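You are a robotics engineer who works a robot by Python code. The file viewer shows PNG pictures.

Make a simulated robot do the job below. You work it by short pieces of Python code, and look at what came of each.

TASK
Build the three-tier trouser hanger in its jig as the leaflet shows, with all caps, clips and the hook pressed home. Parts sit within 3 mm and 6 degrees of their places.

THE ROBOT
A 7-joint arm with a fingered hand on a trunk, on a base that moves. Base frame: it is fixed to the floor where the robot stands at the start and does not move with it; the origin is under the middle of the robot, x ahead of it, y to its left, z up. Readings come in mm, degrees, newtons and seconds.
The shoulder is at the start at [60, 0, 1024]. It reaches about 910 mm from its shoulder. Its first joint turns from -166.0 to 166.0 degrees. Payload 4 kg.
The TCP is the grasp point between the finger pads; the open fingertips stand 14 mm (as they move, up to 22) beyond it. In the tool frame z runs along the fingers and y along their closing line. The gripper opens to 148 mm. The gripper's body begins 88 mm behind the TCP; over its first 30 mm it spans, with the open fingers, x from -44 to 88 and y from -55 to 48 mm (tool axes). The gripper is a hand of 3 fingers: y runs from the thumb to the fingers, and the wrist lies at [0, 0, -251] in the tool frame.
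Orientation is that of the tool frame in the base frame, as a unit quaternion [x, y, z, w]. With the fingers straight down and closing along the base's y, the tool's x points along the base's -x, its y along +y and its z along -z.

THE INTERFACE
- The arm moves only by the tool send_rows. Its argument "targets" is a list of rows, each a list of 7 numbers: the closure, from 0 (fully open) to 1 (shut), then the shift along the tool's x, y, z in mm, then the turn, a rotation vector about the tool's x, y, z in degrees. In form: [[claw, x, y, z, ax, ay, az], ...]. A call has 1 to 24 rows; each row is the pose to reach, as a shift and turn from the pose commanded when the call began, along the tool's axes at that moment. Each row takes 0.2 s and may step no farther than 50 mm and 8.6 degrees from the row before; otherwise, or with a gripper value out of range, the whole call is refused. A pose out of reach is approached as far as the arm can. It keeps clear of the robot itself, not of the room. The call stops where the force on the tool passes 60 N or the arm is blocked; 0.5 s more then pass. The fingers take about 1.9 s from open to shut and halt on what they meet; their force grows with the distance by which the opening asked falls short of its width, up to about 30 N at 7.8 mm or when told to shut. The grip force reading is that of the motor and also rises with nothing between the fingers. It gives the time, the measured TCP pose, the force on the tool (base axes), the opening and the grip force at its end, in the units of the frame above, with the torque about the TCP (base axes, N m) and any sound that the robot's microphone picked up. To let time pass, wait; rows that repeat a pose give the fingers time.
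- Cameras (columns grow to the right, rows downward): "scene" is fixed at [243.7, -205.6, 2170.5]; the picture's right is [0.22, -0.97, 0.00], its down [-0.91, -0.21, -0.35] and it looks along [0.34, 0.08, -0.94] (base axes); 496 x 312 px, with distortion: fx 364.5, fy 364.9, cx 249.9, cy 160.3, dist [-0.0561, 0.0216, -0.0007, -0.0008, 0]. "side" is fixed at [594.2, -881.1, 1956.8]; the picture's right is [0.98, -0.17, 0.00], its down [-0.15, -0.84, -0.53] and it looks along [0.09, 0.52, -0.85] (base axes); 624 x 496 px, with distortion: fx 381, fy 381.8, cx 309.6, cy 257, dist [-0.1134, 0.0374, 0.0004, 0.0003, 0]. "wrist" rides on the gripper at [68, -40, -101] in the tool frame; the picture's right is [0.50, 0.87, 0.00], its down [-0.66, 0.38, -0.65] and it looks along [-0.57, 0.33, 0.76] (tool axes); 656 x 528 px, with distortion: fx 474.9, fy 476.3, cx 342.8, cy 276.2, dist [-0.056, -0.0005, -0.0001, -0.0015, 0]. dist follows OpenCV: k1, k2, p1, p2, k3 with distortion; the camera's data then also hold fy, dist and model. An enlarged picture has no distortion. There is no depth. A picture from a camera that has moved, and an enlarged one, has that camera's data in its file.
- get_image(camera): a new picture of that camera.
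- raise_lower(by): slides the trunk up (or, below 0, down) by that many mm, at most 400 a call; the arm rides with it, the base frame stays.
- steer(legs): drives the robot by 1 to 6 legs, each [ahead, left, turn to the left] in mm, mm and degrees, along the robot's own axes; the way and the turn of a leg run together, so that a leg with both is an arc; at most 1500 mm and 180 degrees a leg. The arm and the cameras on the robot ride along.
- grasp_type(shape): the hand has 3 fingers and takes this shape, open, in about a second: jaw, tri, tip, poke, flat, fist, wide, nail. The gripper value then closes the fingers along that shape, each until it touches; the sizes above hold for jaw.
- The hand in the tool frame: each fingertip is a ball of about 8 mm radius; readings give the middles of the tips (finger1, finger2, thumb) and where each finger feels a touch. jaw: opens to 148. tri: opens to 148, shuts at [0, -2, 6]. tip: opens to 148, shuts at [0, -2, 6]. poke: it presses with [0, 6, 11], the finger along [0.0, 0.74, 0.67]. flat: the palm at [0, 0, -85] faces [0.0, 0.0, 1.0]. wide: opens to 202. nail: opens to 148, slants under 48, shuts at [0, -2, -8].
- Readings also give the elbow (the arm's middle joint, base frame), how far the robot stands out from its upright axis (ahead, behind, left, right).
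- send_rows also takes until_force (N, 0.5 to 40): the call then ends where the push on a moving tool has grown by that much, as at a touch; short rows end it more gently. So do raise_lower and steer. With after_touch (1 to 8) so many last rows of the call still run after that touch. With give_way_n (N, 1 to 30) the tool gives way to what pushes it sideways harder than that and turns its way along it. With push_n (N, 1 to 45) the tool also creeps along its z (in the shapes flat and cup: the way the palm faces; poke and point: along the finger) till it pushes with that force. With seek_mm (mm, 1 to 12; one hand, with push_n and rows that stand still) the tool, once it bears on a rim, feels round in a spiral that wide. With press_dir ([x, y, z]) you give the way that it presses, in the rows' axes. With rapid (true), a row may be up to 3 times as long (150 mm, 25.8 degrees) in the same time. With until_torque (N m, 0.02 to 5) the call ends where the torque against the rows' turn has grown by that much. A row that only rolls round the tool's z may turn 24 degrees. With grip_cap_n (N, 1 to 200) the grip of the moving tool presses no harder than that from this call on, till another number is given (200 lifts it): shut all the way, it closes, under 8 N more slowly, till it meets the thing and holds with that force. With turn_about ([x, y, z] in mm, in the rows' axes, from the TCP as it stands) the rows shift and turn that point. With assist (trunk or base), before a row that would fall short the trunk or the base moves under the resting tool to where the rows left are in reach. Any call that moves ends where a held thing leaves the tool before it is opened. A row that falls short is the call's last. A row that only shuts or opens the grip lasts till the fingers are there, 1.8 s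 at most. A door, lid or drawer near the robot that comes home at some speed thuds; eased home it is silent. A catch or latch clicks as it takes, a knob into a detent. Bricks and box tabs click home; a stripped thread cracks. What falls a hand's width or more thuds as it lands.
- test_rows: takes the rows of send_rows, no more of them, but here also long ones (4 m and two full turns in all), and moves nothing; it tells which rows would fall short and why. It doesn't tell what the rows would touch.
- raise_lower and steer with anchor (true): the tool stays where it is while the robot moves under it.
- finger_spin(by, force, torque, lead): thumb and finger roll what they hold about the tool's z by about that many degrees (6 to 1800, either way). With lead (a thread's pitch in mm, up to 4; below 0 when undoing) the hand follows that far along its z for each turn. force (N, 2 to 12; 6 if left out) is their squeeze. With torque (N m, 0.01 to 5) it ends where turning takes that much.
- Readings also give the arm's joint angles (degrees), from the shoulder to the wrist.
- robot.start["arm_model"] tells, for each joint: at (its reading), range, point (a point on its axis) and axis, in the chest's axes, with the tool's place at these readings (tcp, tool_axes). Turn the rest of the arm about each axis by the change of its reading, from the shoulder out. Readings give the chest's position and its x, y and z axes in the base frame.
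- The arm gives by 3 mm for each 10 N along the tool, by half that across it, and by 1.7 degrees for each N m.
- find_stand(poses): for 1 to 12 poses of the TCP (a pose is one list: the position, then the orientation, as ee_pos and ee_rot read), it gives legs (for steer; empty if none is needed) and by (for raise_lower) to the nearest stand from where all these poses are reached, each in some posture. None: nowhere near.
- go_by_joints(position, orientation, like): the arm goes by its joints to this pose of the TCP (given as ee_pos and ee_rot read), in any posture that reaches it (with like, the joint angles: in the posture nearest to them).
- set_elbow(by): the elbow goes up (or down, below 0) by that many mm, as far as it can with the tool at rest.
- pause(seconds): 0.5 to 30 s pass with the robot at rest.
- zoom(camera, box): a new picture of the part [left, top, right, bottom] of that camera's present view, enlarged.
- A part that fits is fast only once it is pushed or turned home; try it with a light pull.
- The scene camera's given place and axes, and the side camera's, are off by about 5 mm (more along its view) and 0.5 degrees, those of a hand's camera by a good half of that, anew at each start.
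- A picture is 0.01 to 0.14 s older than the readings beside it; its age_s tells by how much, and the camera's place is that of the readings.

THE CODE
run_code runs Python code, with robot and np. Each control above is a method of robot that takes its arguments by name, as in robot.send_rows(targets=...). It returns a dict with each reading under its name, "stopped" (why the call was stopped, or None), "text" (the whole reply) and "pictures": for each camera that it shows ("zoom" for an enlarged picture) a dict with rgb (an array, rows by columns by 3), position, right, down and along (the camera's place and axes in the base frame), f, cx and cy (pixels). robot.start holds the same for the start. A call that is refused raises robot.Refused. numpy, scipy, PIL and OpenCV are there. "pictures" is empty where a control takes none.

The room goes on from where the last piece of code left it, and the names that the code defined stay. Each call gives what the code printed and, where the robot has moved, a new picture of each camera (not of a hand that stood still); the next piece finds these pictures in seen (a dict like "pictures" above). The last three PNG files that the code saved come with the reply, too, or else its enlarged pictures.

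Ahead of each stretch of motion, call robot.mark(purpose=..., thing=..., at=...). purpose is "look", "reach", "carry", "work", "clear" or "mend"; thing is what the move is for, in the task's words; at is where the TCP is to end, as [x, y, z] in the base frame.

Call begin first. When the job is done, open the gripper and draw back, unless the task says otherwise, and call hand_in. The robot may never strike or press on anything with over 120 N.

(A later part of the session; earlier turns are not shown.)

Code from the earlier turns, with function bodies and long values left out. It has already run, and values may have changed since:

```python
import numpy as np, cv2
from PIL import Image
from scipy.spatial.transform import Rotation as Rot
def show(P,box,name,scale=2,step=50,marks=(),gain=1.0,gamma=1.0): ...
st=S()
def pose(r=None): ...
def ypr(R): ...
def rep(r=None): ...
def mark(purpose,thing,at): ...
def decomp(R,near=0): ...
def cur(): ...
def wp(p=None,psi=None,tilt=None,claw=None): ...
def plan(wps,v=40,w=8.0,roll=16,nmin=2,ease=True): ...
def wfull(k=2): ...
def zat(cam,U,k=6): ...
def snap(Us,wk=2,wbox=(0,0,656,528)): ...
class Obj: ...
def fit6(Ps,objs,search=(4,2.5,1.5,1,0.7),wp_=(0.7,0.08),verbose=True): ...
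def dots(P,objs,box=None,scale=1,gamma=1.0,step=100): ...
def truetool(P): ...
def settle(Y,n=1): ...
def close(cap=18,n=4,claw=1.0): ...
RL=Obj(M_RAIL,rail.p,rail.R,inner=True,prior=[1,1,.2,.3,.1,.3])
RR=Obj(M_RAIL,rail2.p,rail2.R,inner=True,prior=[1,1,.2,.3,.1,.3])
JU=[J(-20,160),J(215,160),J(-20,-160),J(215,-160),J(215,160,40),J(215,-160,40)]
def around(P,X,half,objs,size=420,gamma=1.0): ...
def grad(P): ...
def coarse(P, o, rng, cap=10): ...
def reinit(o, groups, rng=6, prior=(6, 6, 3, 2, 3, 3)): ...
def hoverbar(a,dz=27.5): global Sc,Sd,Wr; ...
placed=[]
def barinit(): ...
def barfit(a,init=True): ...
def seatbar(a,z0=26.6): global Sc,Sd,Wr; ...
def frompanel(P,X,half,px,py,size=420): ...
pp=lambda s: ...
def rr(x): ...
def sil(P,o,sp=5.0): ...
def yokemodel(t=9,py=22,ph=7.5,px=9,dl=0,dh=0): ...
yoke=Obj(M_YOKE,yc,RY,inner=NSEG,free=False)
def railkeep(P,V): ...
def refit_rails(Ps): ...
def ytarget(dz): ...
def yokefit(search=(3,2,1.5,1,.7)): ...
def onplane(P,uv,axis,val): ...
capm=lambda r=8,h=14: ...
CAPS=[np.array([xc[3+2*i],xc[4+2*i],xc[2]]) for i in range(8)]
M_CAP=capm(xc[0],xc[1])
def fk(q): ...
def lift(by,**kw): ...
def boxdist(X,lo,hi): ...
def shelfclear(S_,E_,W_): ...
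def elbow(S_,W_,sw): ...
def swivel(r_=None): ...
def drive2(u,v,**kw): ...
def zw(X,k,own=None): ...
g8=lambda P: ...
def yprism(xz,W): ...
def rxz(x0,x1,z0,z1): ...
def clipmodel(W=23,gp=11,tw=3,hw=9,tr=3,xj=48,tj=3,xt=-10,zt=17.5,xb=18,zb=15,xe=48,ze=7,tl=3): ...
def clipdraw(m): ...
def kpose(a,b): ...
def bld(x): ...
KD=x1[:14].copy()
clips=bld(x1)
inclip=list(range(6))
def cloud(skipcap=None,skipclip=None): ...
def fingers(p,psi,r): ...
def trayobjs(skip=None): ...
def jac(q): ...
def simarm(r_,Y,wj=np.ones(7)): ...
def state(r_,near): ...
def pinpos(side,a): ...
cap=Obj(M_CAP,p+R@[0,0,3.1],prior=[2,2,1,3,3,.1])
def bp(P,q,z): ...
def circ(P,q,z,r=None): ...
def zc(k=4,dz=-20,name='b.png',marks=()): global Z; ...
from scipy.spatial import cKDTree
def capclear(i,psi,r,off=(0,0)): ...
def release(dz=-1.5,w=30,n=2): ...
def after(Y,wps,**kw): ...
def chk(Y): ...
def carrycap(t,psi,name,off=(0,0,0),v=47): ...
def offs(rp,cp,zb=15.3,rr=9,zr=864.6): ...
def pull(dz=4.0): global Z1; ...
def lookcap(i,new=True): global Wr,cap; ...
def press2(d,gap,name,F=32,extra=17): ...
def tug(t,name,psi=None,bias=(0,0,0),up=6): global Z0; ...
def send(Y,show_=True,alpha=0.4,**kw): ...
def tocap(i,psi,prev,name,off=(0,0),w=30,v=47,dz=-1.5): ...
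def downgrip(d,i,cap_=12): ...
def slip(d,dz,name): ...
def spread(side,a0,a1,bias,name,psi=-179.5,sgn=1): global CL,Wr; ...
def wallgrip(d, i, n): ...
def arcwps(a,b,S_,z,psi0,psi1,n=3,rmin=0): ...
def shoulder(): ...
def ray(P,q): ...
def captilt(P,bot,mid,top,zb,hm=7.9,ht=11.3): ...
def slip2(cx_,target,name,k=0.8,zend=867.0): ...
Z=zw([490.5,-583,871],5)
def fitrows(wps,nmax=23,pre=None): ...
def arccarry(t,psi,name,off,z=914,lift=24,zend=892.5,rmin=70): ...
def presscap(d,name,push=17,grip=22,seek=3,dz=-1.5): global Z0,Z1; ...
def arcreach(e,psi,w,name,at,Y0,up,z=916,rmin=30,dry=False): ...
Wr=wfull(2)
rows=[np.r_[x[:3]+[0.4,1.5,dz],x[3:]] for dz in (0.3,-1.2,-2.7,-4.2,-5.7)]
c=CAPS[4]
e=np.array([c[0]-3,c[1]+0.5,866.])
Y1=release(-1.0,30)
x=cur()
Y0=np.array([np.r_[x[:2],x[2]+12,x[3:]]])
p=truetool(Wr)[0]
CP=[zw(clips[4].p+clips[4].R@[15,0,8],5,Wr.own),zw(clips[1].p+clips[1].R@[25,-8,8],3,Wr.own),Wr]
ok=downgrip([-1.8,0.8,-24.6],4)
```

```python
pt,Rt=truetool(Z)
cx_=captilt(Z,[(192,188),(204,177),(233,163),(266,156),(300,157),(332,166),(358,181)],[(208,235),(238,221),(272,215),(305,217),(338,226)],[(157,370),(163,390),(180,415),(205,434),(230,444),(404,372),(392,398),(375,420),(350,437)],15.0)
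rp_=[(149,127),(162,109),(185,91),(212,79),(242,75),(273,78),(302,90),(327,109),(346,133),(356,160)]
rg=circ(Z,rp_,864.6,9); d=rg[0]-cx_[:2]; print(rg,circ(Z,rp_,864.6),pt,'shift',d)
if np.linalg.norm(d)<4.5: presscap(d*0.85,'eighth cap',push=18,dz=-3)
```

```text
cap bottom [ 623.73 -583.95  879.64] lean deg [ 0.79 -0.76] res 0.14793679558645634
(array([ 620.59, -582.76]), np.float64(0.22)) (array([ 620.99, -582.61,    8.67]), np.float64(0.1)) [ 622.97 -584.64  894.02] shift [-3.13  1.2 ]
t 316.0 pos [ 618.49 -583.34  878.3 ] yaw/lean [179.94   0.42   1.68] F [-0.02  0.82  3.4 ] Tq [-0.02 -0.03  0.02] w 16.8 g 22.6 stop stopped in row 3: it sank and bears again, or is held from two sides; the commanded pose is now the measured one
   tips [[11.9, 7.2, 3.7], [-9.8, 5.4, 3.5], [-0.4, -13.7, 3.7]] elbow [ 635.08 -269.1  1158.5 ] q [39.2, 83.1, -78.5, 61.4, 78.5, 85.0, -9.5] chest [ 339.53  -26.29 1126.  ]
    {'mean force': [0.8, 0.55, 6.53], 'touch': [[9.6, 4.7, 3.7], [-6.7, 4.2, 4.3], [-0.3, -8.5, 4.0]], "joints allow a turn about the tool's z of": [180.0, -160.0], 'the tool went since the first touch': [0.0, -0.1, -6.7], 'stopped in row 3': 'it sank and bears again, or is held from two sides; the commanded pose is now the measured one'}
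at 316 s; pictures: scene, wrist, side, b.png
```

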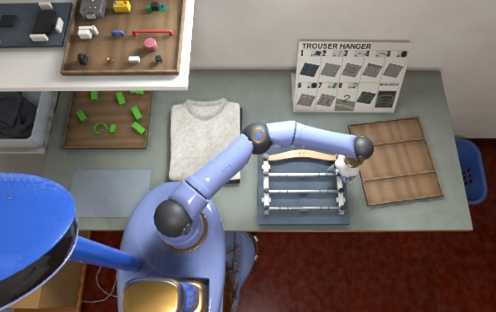

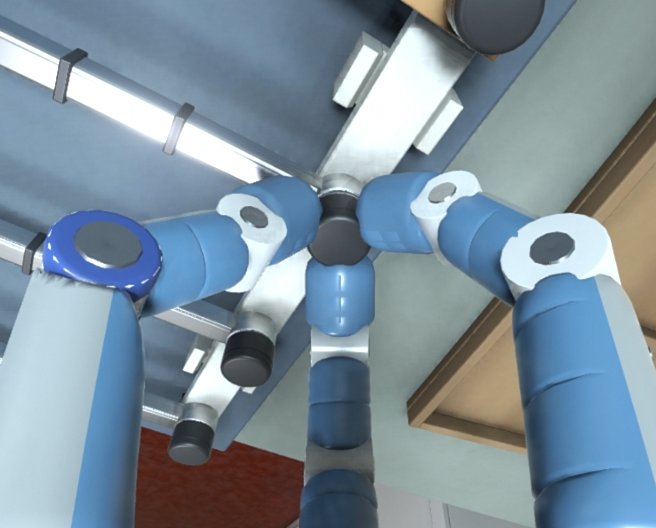

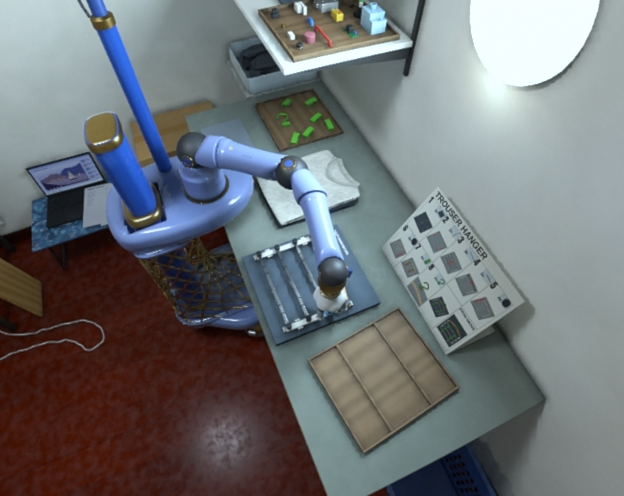

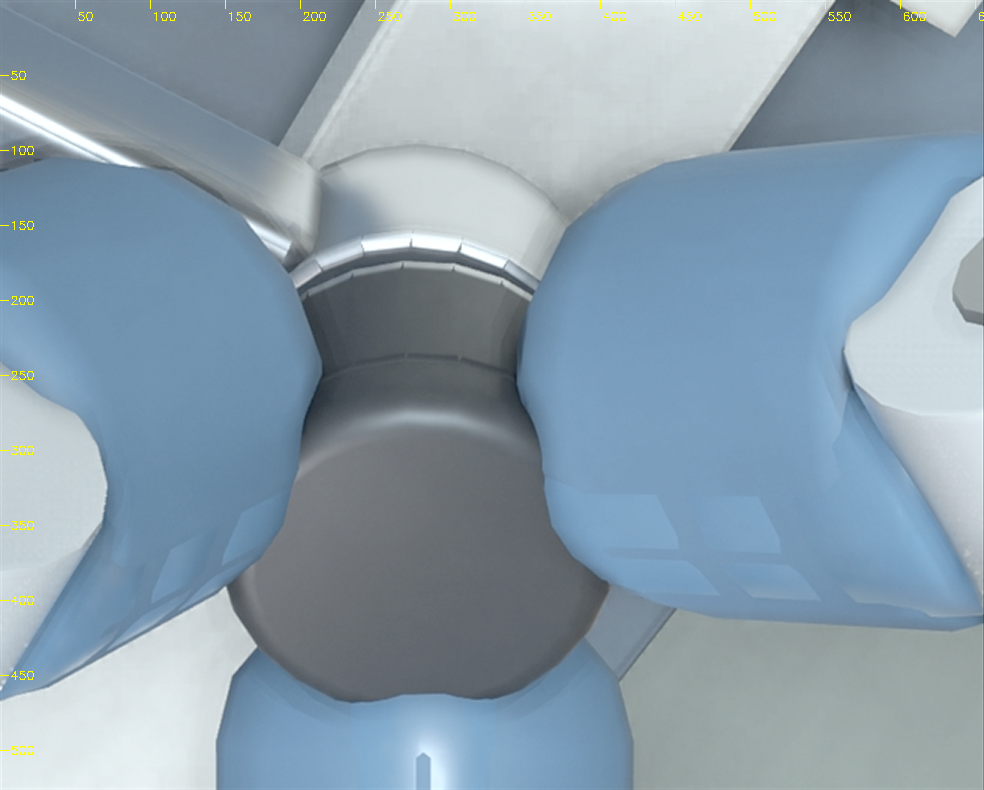

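```python
p,R=pose(); st.cmd=(p+[0,0,-0.5],R)
d,gap=spread(-1,130,195,[-2.0,-0.3,1.5],'seventh and eighth cap')
```

```text
t 318.9 pos [ 652.78 -564.42  900.3 ] yaw/lean [-179.73   -0.09    0.24] F [-0.28  0.58  0.4 ] Tq [ 0.02 -0.01  0.01] w 58.3 g 0.1 stop None
   tips [[32.7, 19.5, 6.1], [-31.9, 19.2, 5.9], [-0.2, -37.5, 5.5]] elbow [ 659.21 -240.71 1173.  ] q [33.0, 81.3, -80.4, 65.1, 77.8, 85.3, -7.4] chest [ 339.6   -26.41 1126.5 ]
    {"joints allow a turn about the tool's z of": [180.0, -170.0], 'heard': 'snap'}
   reading-aim [ 0.35 -1.42 -0.2 ] [ 0.24  0.09 -0.23]
tool [ 655.76 -562.76  901.05] [-179.63   -0.16    0.28] shift [-1.24 -0.03] gap 6.959540523151418
at 319 s; pictures: scene, wrist, side, a.png
```

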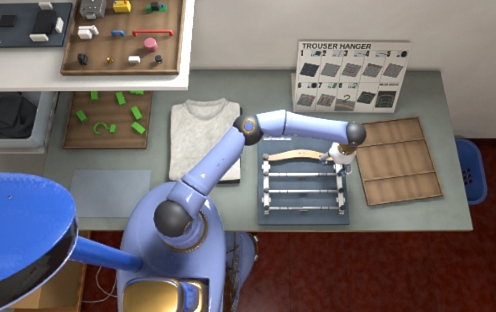

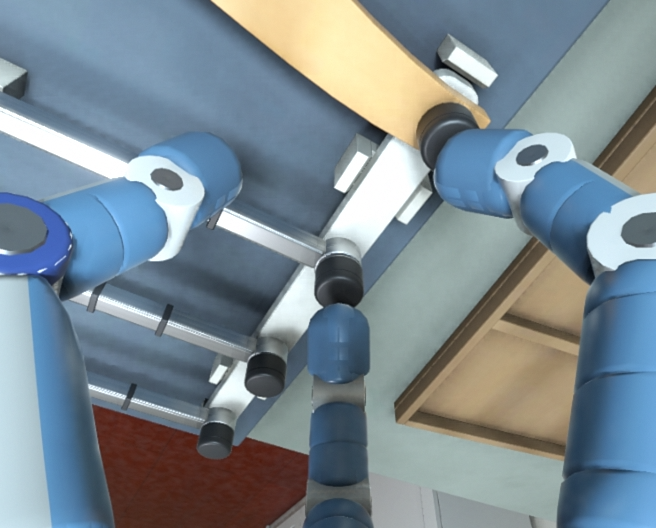

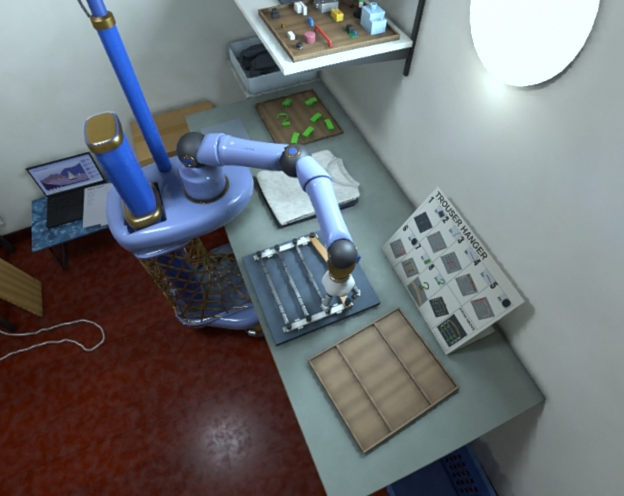

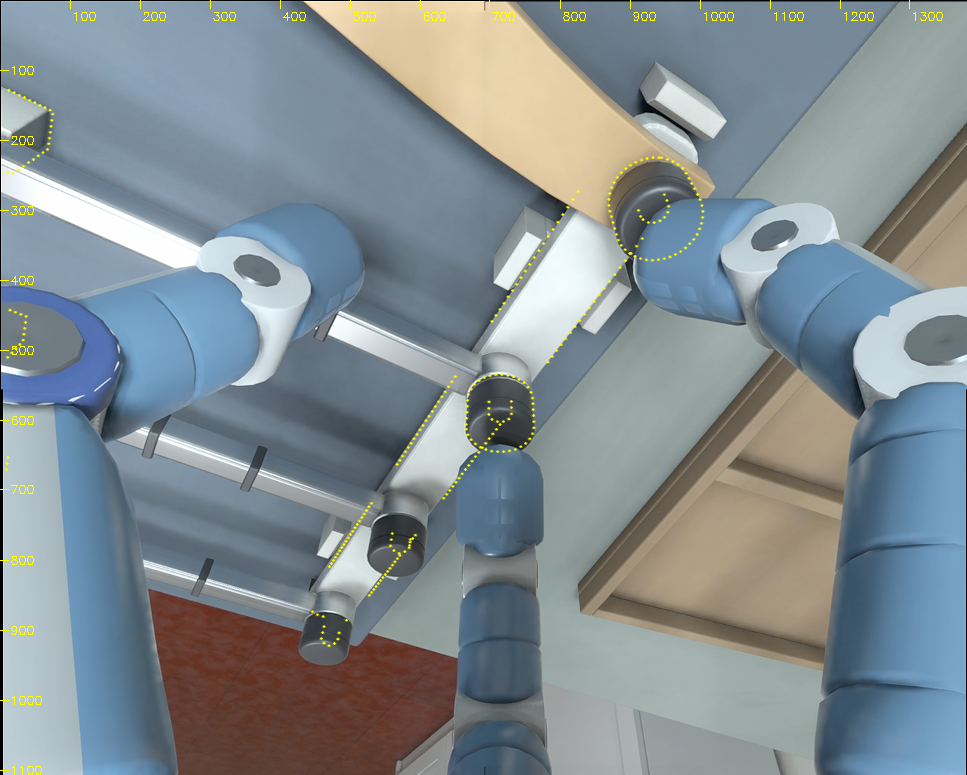

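```python
r=press2([-0.8,0.6],gap,'seventh and eighth cap',F=33); print(cur())
Sc,Sd,_=snap(JU,0); refit_rails([Sc,Sd])
Image.fromarray(show(Sd,[0,0,Sd.rgb.shape[1],Sd.rgb.shape[0]],None,scale=1.3,step=0,gamma=.8)).save('b.png')
```

```text
t 322.1 pos [ 652.66 -563.16  894.3 ] yaw/lean [-179.6    -0.68   -0.96] F [0.85 0.12 8.1 ] Tq [-0.17  0.22 -0.01] w 56.5 g 0.1 stop stopped in row 13: the force on the tool changed by as much as was asked; the commanded pose now lies on the row's line, as far along as the tool got
   tips [[30.3, 19.1, 6.9], [-31.7, 18.9, 6.4], [-0.2, -37.5, 5.5]] elbow [ 662.76 -234.95 1169.8 ] q [31.9, 81.3, -79.5, 66.8, 77.3, 83.0, -8.0] chest [ 339.42  -25.85 1126.2 ]
    {'touch': [None, [-33.2, 17.1, 15.9], None], "joints allow a turn about the tool's z of": [180.0, -170.0], 'heard': 'snap', 'stopped in row 13': "the force on the tool changed by as much as was asked; the commanded pose now lies on the row's line, as far along as the tool got"}
[ 651.77 -562.97  891.87 -179.56    0.07    0.03    0.6 ]
obj [ 589.29 -306.65  856.2 ] rpy [0.05 0.06 0.24] +- [0.15 0.04 0.09 0.27 0.07 0.04]
obj [ 589.67 -582.71  855.88] rpy [-0.11  0.01  0.08] +- [0.13 0.04 0.09 0.3  0.08 0.04]
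inliers [('scene', 110, 103), ('scene', 64, 60), ('side', 110, 110), ('side', 137, 119)]
at 322 s; pictures: scene, wrist, side, b.png
```

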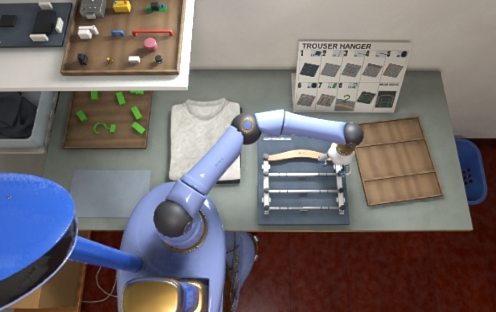

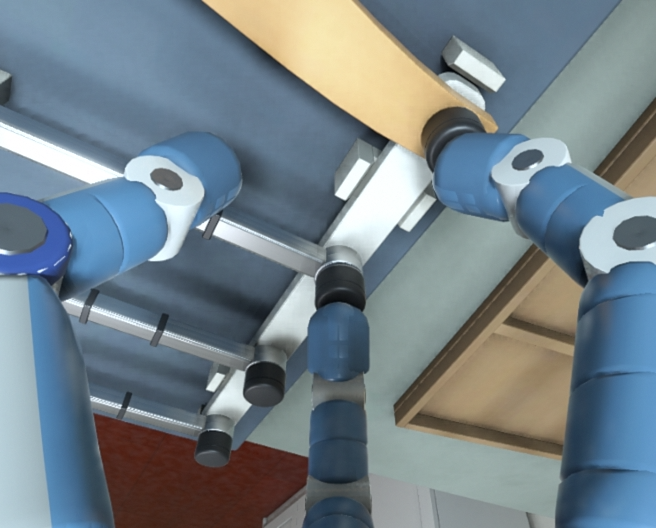

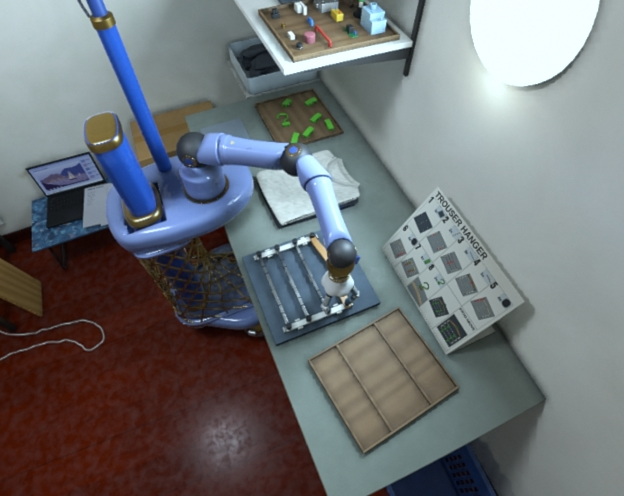

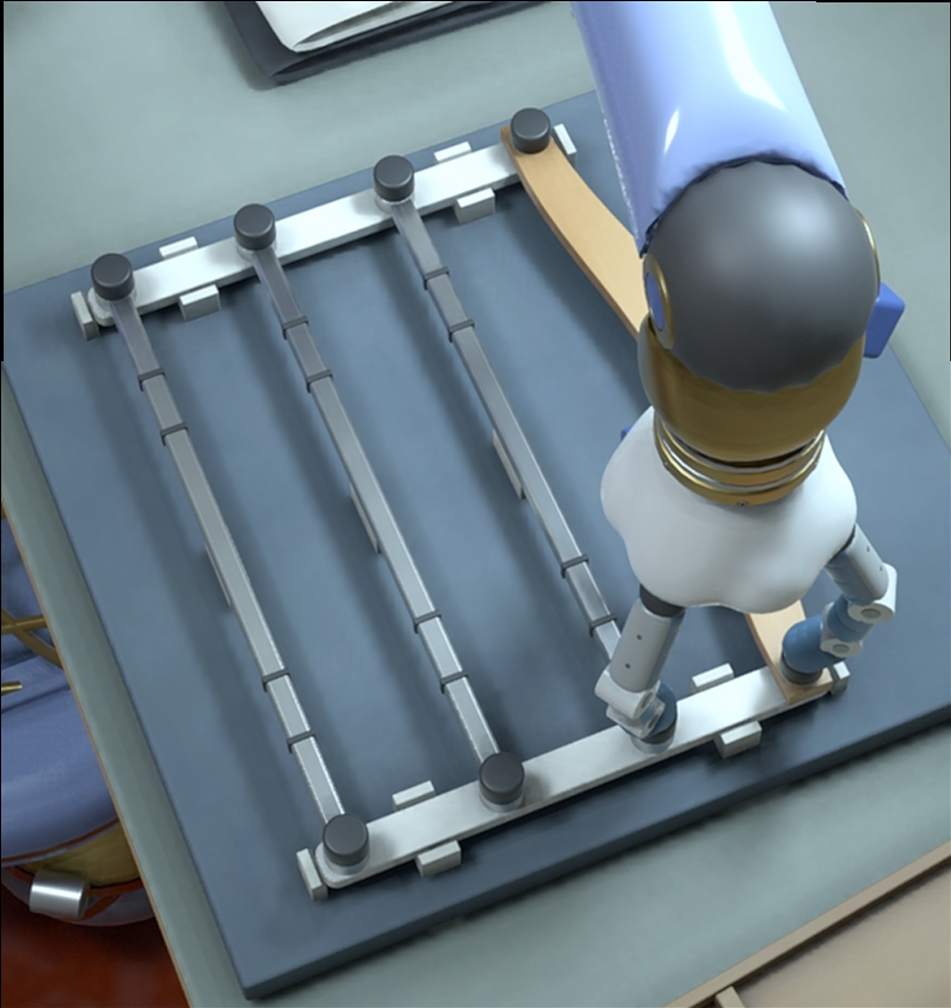

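```python
print(KD)
o=clips[4]; P=CP[0]
Image.fromarray(dots(P,[Obj(clipmodel(*KD),o.p,o.R,inner=True)],None,1.6,.6,step=50)).save('a.png')
def clipgrip(i,c=4.3,z=19.0):
    o=clips[i]; yaw=np.degrees(np.arctan2(o.R[1,0],o.R[0,0])); return o.p+o.R@[c,0,z],yaw
for i in inclip:
    p,yaw=clipgrip(i); Q=cKDTree(cloud(skipclip=i))
    print(i,p,round(yaw,1),[(r_,round(Q.query(fingers(p,yaw-90,r_))[0].min()-8.5,1)) for r_ in(21,25,27,30)])
```

```text
[ 23.63  11.     3.     9.01   3.    43.07   3.1  -10.18  19.53  17.8   17.28  43.07  10.88   2.98]
0 [996.93 415.52 844.7 ] -170.9 [(21, np.float64(2.0)), (25, np.float64(-0.9)), (27, np.float64(-1.9)), (30, np.float64(-4.3))]
1 [971.4  301.35 844.7 ] -156.8 [(21, np.float64(12.3)), (25, np.float64(11.4)), (27, np.float64(10.9)), (30, np.float64(10.5))]
2 [996.39 243.29 844.7 ] -92.0 [(21, np.float64(4.8)), (25, np.float64(2.4)), (27, np.float64(1.1)), (30, np.float64(-0.7))]
3 [902.32 227.74 844.7 ] -148.8 [(21, np.float64(15.6)), (25, np.float64(12.8)), (27, np.float64(11.5)), (30, np.float64(9.5))]
4 [831.42 215.42 844.7 ] -126.3 [(21, np.float64(9.0)), (25, np.float64(6.5)), (27, np.float64(5.1)), (30, np.float64(3.2))]
5 [870.88 442.59 844.7 ] 40.5 [(21, np.float64(19.8)), (25, np.float64(17.1)), (27, np.float64(15.8)), (30, np.float64(13.8))]
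at 322 s; pictures: a.png
```

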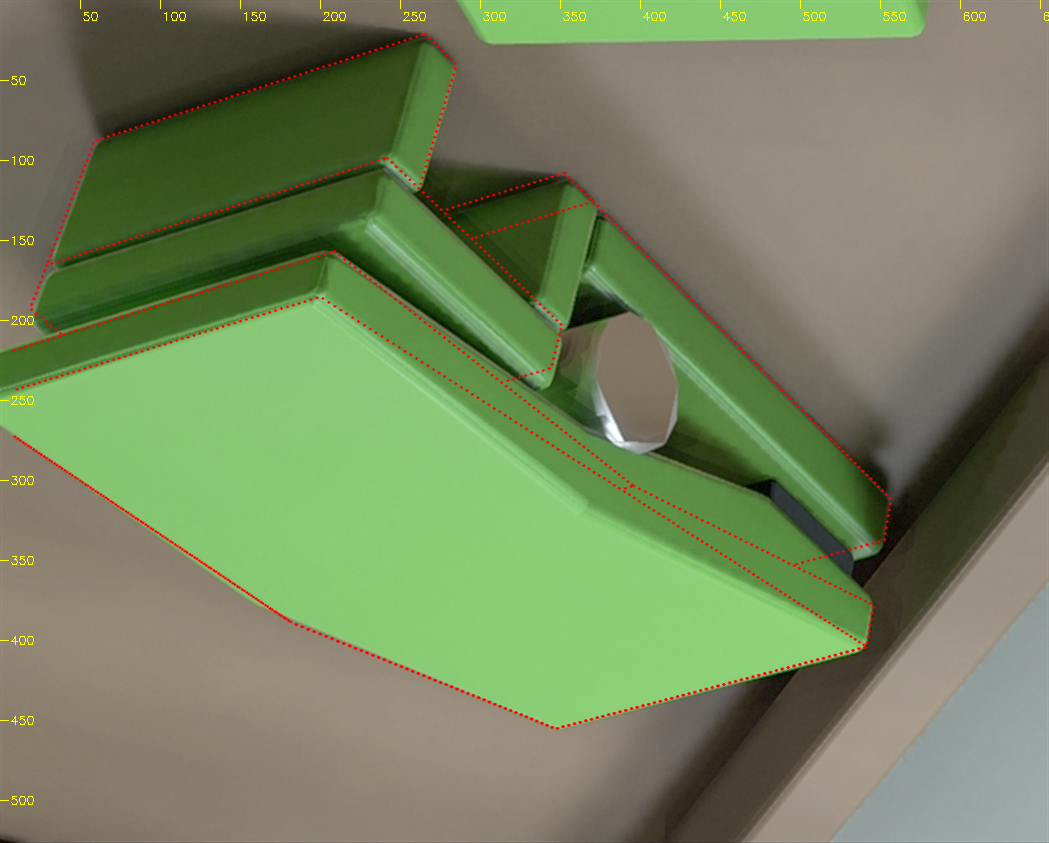

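```python
def lookclip(i,new=True):
    global Wr,clip
    if new: Wr=wfull(2)
    O=trayobjs(); fit6([Wr],O,search=(5,4,3,2,1,.7),wp_=(3,.1),verbose=False)
    o=clips[i]; clip=Obj(o.m,o.p.copy(),o.R.copy(),prior=[2,2,.2,.1,.1,3],col=o.col)
    Wr.cam='w'; fit6([Wr],[clip],search=(2,1.5,1,.7),verbose=False); Wr.cam='wrist'
    Image.fromarray(dots(Wr,[clip]+[q for q in O if q is not o],None,.6,.7)).save('a.png')
    p,R=truetool(Wr); g=clip.p+clip.R@[4.3,0,19]; yaw=np.degrees(np.arctan2(clip.R[1,0],clip.R[0,0]))
    dps=(yaw-90-ypr(R)[0]+60)%120-60
    print('tool',p,ypr(R),'clip',clip.p,round(yaw,1),'shift',g-p,'dpsi',round(dps,2)); return g-p,dps
x=cur(); g,yaw=clipgrip(3); e=g+[-3,0.5,24]
Y0=np.array([np.r_[x[:2],902,x[3:]]])
r=arcreach(e,yaw-90+120,40,'first clip',g,Y0,910,rmin=40)
d,dps=lookclip(3)
```

```text
rows 24 end q [-63.79  80.2  -75.93  77.35  77.15  78.69  17.47] j7 range -7.869574949591643 17.47171308174676 min clear 67.23967741537616 min swivel 72.95663844636286
{'rapid': True}
t 327.3 pos [897.91 225.82 867.8 ] yaw/lean [-118.96   -0.16   -0.2 ] F [-0.02 -0.1  -0.9 ] Tq [ 0.02 -0.03 -0.01] w 39.9 g 0.1 stop None
   tips [[24.3, 13.8, 6.6], [-23.8, 14.4, 6.3], [0.2, -27.4, 6.2]] elbow [ 580.8   255.15 1173.9 ] q [-64.0, 80.7, -76.2, 77.5, 77.5, 79.0, 17.5] chest [ 340.82  -26.48 1127.6 ]
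    {"joints allow a turn about the tool's z of": [150.0, -260.0]}
   reading-aim [-1.41 -2.42 -0.9 ] [-0.2   0.16 -0.11]
tool [900.7  226.11 866.81] [-118.78   -0.28   -0.28] clip [906.08 229.91 825.51] -149.0 shift [  1.68   1.58 -22.3 ] dpsi -0.23
at 327 s; pictures: scene, wrist, side, a.png
```

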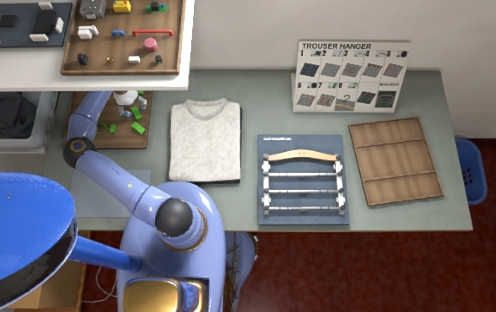

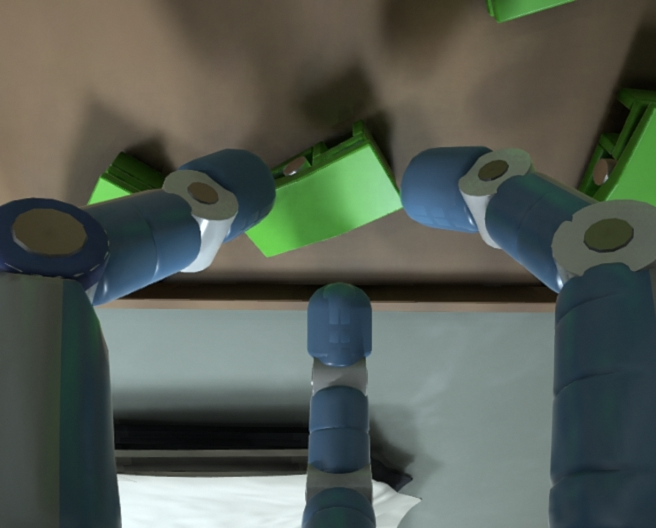

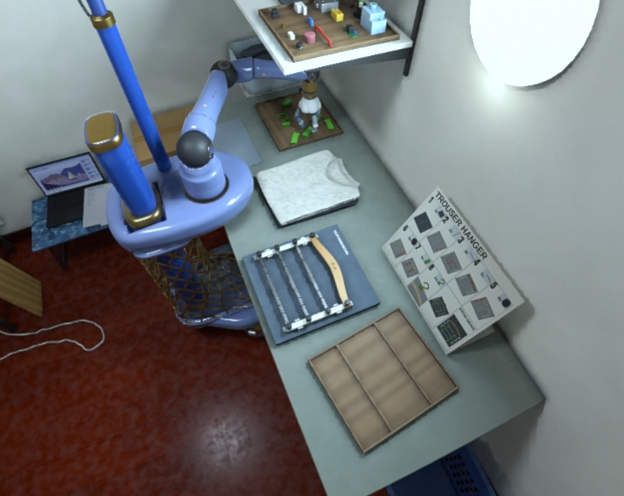

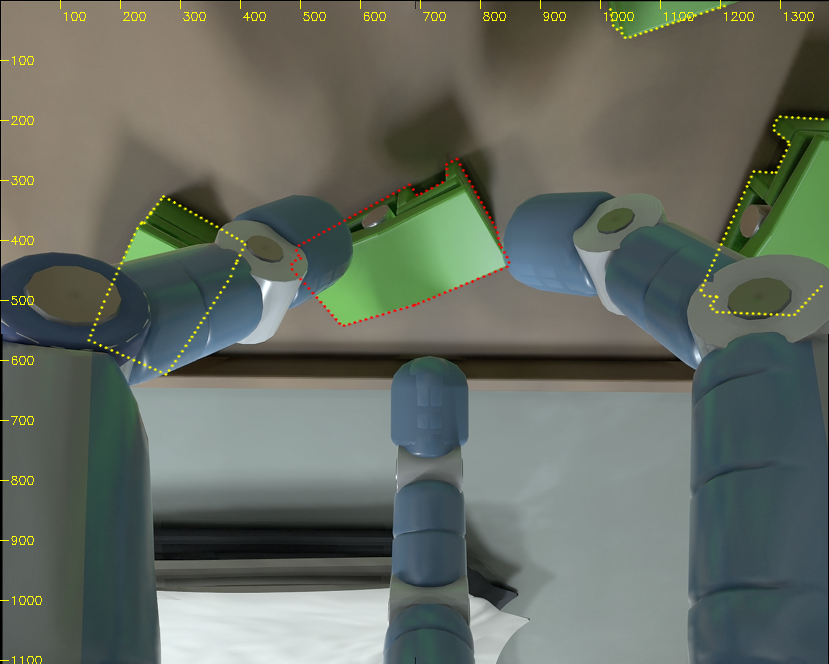

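```python
def clipdown(d,dps,i,cap_=12):
    x=cur(); p=x[:3]+np.array(d,float)
    Y=plan([wp([p[0],p[1],x[2]-0.3*abs(d[2])],x[3]+dps),wp(p)],v=9)
    r=send(Y,alpha=0,until_force=4,show_=False)
    if r['stopped']: rep(); return False
    close(cap_); inclip.remove(i); return True
def seeclip(name='b.png',prior=(3,3,1.5,4,4,5),own=None,k=3):
    global Z,clip
    p,R=pose(); Z=zw(p+R@[0,0,12],k,own); Z.cam='w'
    clip.prior=list(prior); clip.free=True; fit6([Z],[clip],search=(3,2,1.5,1,.7,.5),verbose=False)
    pt,Rt=truetool(Z); clip.rel=(Rt.T@(clip.p-pt),Rt.T@clip.R)
    print('clip',clip.p,'rpy',Rot.from_matrix(clip.R).as_euler('xyz',degrees=True),'tcp in clip',clip.R.T@(pt-clip.p))
    if name: Image.fromarray(dots(Z,[clip],None,1.4,.7)).save(name)
ok=clipdown(d+[-0.4,-1.2,0],dps,3); clip.p=clip.p-[2.8,0.3,-1.0]; seeclip()
```

```text
t 330.1 pos [901.59 227.14 844.5 ] yaw/lean [-119.12   -0.31   -0.14] F [0.46 0.2  0.3 ] Tq [-0.    0.03 -0.02] w 25.2 g 12.2 stop None
   tips [[15.0, 9.2, 4.4], [-16.7, 11.1, 4.9], [0.2, -19.4, 4.7]] elbow [ 585.57  255.82 1162.7 ] q [-62.8, 82.5, -74.3, 75.8, 78.3, 77.1, 18.1] chest [ 340.74  -26.36 1127.6 ]
    {'mean force': [-0.07, 0.11, 0.19], 'touch': [[10.1, 5.7, 3.1], [-13.5, 6.7, 4.9], [-2.8, -13.8, 4.4]], "joints allow a turn about the tool's z of": [150.0, -260.0]}
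clip [905.36 227.43 827.57] rpy [  -2.44    2.11 -149.98] tcp in clip [ 2.25 -2.18 17.15]
at 330 s; pictures: scene, wrist, side, b.png
```

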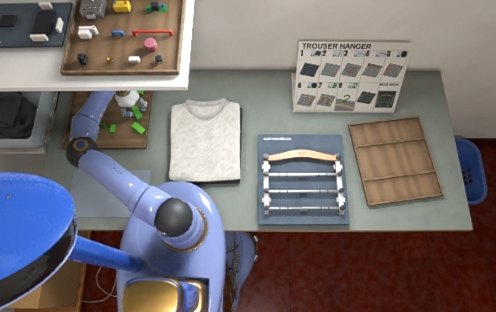

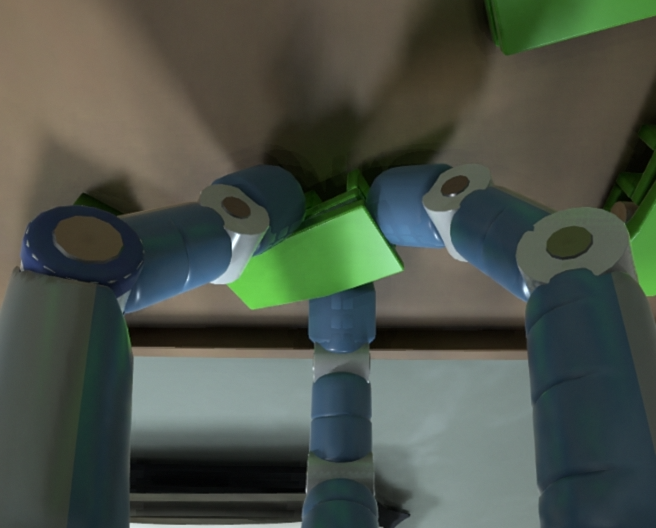

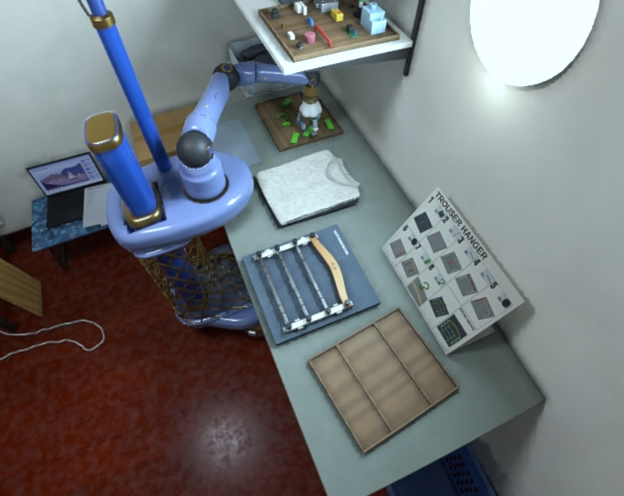

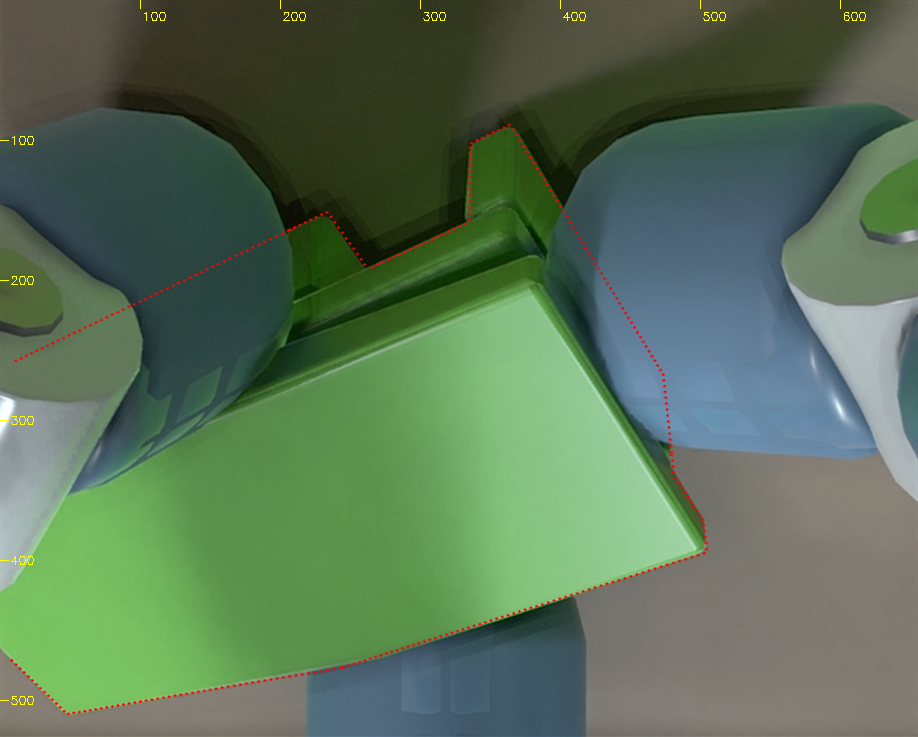

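```python
Wr=wfull(2); fit6([Wr],trayobjs(),search=(5,4,3,2,1,.7),wp_=(3,.1)); print(truetool(Wr)[0])
yaw=np.degrees(np.arctan2(clip.R[1,0],clip.R[0,0])); clip.R=Rot.from_euler('z',yaw,degrees=True).as_matrix(); clip.p=clip.p+[2.8,-1.2,0]; clip.p[2]=825.6
seeclip(prior=(3,3,.15,.2,.2,5),own=Wr.own)
Sc,Sd,_=snap(JU,0)
print([(np.round(m.min(0),1),np.round(m.max(0),1)) for m in placed[0].m]); print([(o.p,ypr(o.R)) for o in placed])
for o in placed+[yoke]: o.free=True; o.prior=[2,2,.15,.3,.3,1]
fit6([Sc,Sd],placed+[yoke],search=(2,1.5,1,.7,.5))
for o in placed+[yoke]: o.free=False
Image.fromarray(dots(Sd,placed+[yoke],None,1.4,.8)).save('a.png')
```

```text
wrist own [ 2.55  0.68 -0.68] [-0.01  0.01  0.03]
inliers [('wrist', 50, 50), ('wrist', 31, 26), ('wrist', 9, 9)]
[904.71 227.9  844.04]
clip [908.15 226.67 825.63] rpy [  -0.02    0.03 -152.26] tcp in clip [ 2.47 -2.69 18.41]
[(array([-146.8,   -8.9,   -0.4]), array([-129. ,    8.9,   -0.2])), (array([129. ,  -8.9,  -0.4]), array([146.8,   8.9,  -0.2])), (array([-61.7,  -5.4,   0.4]), array([-59.4,   5.4,   0.7])), (array([-90.3,  -5.4,   0.4]), array([-88. ,   5.4,   0.7])), (array([59.4, -5.4,  0.4]), array([61.7,  5.4,  0.7])), (array([88. , -5.4,  0.4]), array([90.3,  5.4,  0.7]))]
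[(array([ 622.7 , -444.07,  864.95]), array([89.96, -0.  ,  0.05])), (array([ 557.52, -444.22,  864.87]), array([89.91, -0.  , -0.08])), (array([ 491.15, -443.3 ,  865.04]), array([90.04,  0.3 , -0.  ]))]
obj [ 622.23 -444.35  864.96] rpy [-0.01 -0.09 90.12] +- [0.09 0.07 0.12 0.09 0.3  0.04]
obj [ 557.08 -444.24  864.94] rpy [ 0.   -0.24 90.09] +- [0.09 0.08 0.13 0.09 0.3  0.04]
obj [ 491.87 -444.43  865.05] rpy [ 0.31 -0.21 90.05] +- [0.08 0.08 0.13 0.09 0.3  0.04]
obj [ 686.12 -444.4   865.02] rpy [  0.09   0.06 -89.9 ] +- [0.04 0.06 0.11 0.09 0.17 0.03]
inliers [('scene', 71, 31), ('scene', 70, 26), ('scene', 74, 21), ('scene', 262, 251), ('side', 78, 45), ('side', 78, 55), ('side', 76, 62), ('side', 299, 285)]
at 330 s; pictures: b.png, a.png
```

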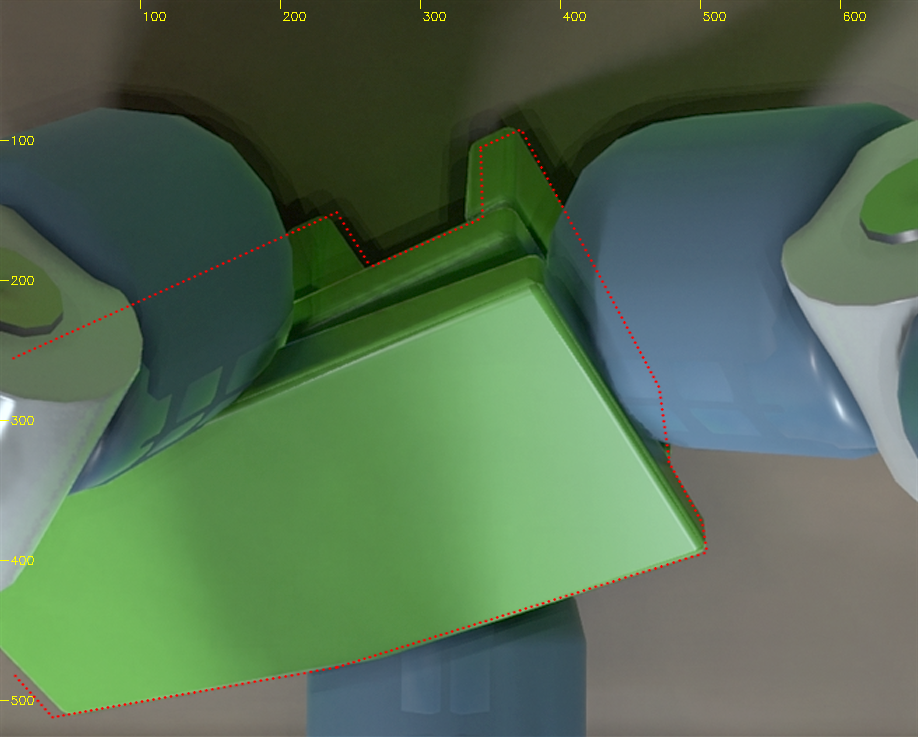

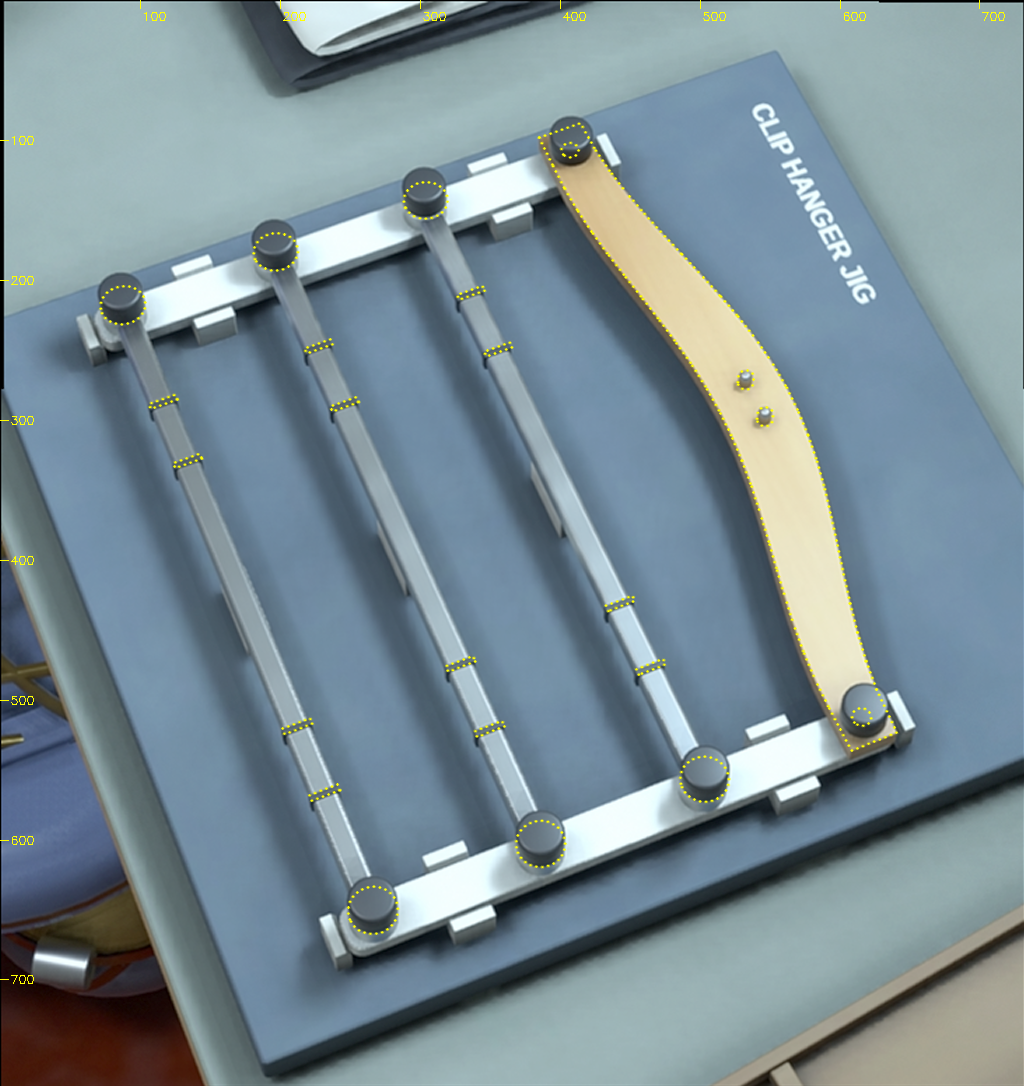

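```python
seeclip(own=Wr.own,prior=(3,3,2,5,5,5),name=None); seeclip(own=Wr.own,prior=(3,3,2,5,5,5),name=None)
def octx(x0,x1,h,c,zc):
    s=[(h-c,h),(h,h-c),(h,c-h),(h-c,-h),(c-h,-h),(-h,c-h),(-h,h-c),(c-h,h)]
    return np.array([(x,y,z+zc) for x in(x0,x1) for y,z in s],float)
def barmodel(h=4.5,hc=5.6,c=0.6,cc=0.4):
    return [octx(-126,126,h,c,-4.5)]+[octx(s*m-1.15,s*m+1.15,hc,cc,-4.5) for s in(1,-1) for m in(60.55,89.15)]
BARS=[Obj(barmodel(),o.p.copy(),Rot.from_euler('z',90.08,degrees=True).as_matrix(),free=False,keep=lambda P,V:np.abs(V[:,0])<125) for o in placed[::-1]]
CAPO=[Obj(M_CAP,pinpos(s,a)+[0,0,4.6],prior=[1.5,1.5,.7,.2,.2,.1]) for s in(1,-1) for a in(0,65,130,195)]
fit6([Sc,Sd],CAPO,search=(2,1.5,1,.7,.5),verbose=False); print(np.array([o.p for o in CAPO]))
for o in CAPO: o.free=False
def slot(k,side,z=856.0): b=BARS[k]; q=b.p+b.R@[side*74.85,0,0]; return np.r_[q[:2],z]
RCL=Rot.from_euler('z',180.08,degrees=True).as_matrix()
def toolfor(o,p,R,psi_near):
    Rt=R@o.rel[1].T; pt=p-Rt@o.rel[0]; psi,tl=decomp(Rt,psi_near); return pt,psi,tl
def arcto(e,psi,tl,name,at,z=920,lift=30,rmin=40,dry=False):
    x=cur(); Y0=np.array([np.r_[x[:3]+[0,0,12],x[3:]]])
    W_=arcwps(x,e,shoulder(),z,x[3],psi,4,rmin); W_[0][0][2]=z-12
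    Y,kw=fitrows([wp(x[:3]+[0,0,lift])]+W_+[wp(e,psi,tl)],22,Y0); Y=settle(np.vstack([Y0,Y])); chk(Y); print(kw)
    if dry: return Y
    mark('carry',name,at); return send(Y,**kw)
pt,psi,tl=toolfor(clip,slot(0,-1,876),RCL,-150); print(pt,psi,tl)
br=cur()[:3]-pose()[0]; print(br)
r=arcto(pt+[-1,-1.5,1.5]+np.r_[br[:2]*.5,0],psi,tl,'first clip',pt-[0,0,20])
```

```text
clip [907.94 228.05 826.87] rpy [  -2.37    2.07 -149.98] tcp in clip [ 2.25 -2.2  17.18]
clip [907.91 228.19 827.01] rpy [  -2.6     2.14 -149.9 ] tcp in clip [ 2.27 -2.13 17.05]
[[ 491.65 -307.    877.81]
 [ 556.63 -306.77  877.66]
 [ 621.57 -306.44  877.49]
 [ 686.58 -306.22  877.41]
 [ 491.97 -582.93  877.49]
 [ 557.06 -582.86  877.46]
 [ 622.07 -583.01  878.01]
 [ 686.96 -582.63  877.39]]
[ 489.7  -517.15  893.05] -149.056106300054 [-2.57  2.51]
[-1.56  0.51  1.54]
rows 24 end q [ 31.76  75.13 -78.77  97.38  75.83  73.76 -67.27] j7 range -67.26776119747421 17.638721102964244 min clear 42.29790317918733 min swivel 70.2740864552468
{'rapid': True}
t 335.4 pos [ 492.51 -520.1   895.5 ] yaw/lean [-148.99   -2.61   -2.51] F [ 0.32 -0.38 -0.2 ] Tq [0.02 0.04 0.  ] w 24.6 g 12.4 stop None
   tips [[14.9, 7.6, 5.1], [-17.1, 10.2, 5.1], [0.1, -19.1, 6.0]] elbow [ 659.76 -231.   1206.  ] q [31.4, 75.6, -79.1, 96.8, 76.1, 74.1, -66.5] chest [ 340.75  -26.77 1127.9 ]
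    {'touch': [[10.5, 4.9, 4.2], [-14.8, 6.4, 5.1], [-3.3, -14.0, 4.5]], "joints allow a turn about the tool's z of": [240.0, -200.0]}
   reading-aim [ 4.59 -1.7   0.95] [0.07 0.1  0.04]
at 335 s; pictures: scene, wrist, side, 1275_zoom.png, 1276_zoom.png
```

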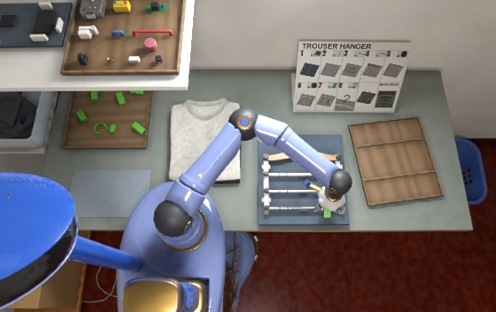

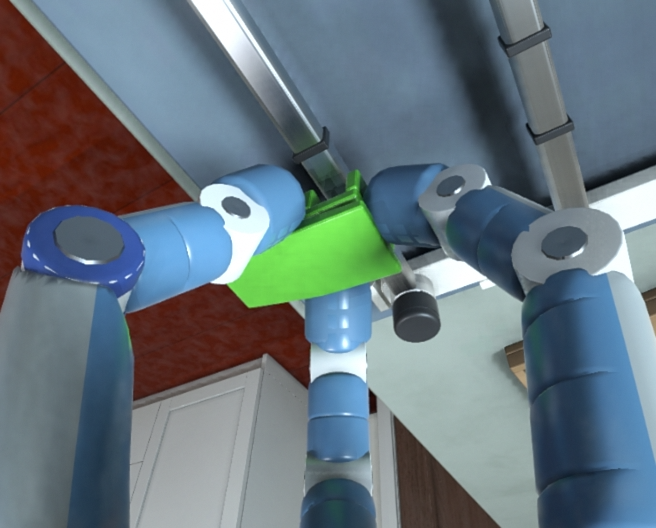

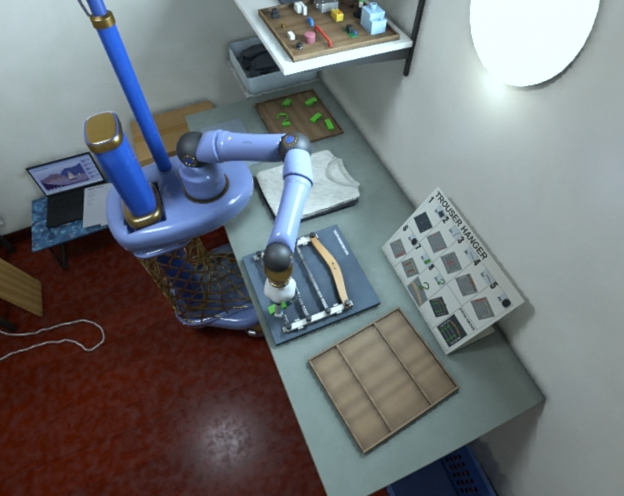

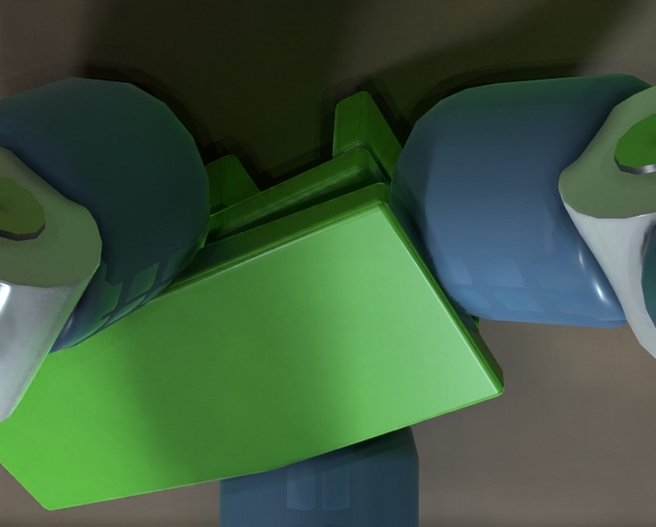

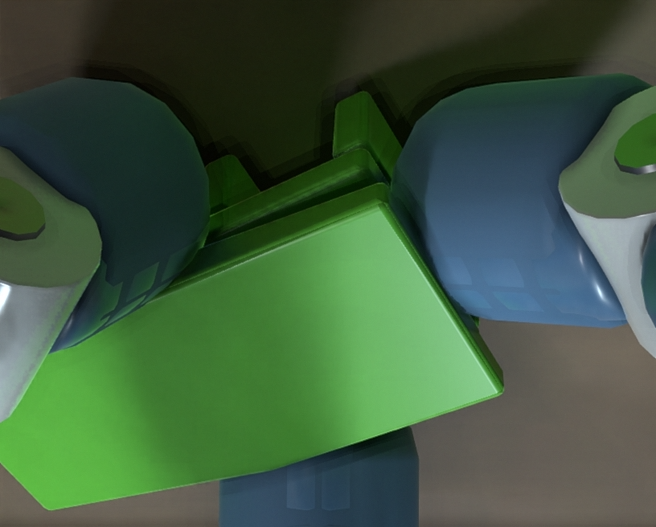

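```python
def atbar(k,side,extra=(),fixed=True,img=True):
    global Wr,Z,clip
    Wr=wfull(2); O=BARS+CAPO+[RL,RR]+list(extra); fit6([Wr],O,search=(5,4,3,2,1.5,1,.7),wp_=(3,.1),verbose=False)
    pt,Rt=truetool(Wr); clip.p=pt+Rt@clip.rel[0]; clip.R=Rt@clip.rel[1]; clip.prior=[2,2,2,4,4,4]; clip.free=True
    Wr.cam='w'; Ps=[Wr]
    fit6(Ps,[clip],search=(2,1.5,1,.7,.5),verbose=False); Wr.cam='wrist'
    clip.rel=(Rt.T@(clip.p-pt),Rt.T@clip.R); s=slot(k,side)
    print('tool',pt,'reading',pose()[0],'clip',clip.p,'rpy',Rot.from_matrix(RCL.T@clip.R).as_euler('xyz',degrees=True),'tcp in clip',clip.R.T@(pt-clip.p),'shift',s-clip.p)
    if img: Image.fromarray(dots(Wr,O+[clip],[250,0,1250,800],1.1,.7)).save('a.png')
    return s-clip.p
d=atbar(0,-1)
A=zat('side',clip.p+[-15,0,8],6); Bz=zat('scene',clip.p+[-15,0,8],6)
Image.fromarray(np.hstack([around(A,clip.p+[-15,0,8],40,[clip]+BARS,600,.8),around(Bz,clip.p+[-15,0,8],40,[clip]+BARS,600,.8)])).save('b.png')
```

```text
tool [ 494.46 -519.33  895.09] reading [ 492.51 -520.1   895.5 ] clip [ 496.13 -521.89  877.41] rpy [ 0.71  0.54 -0.7 ] tcp in clip [ 1.53 -2.32 17.72] shift [ -4.16   2.61 -21.41]
at 335 s; pictures: a.png, b.png
```

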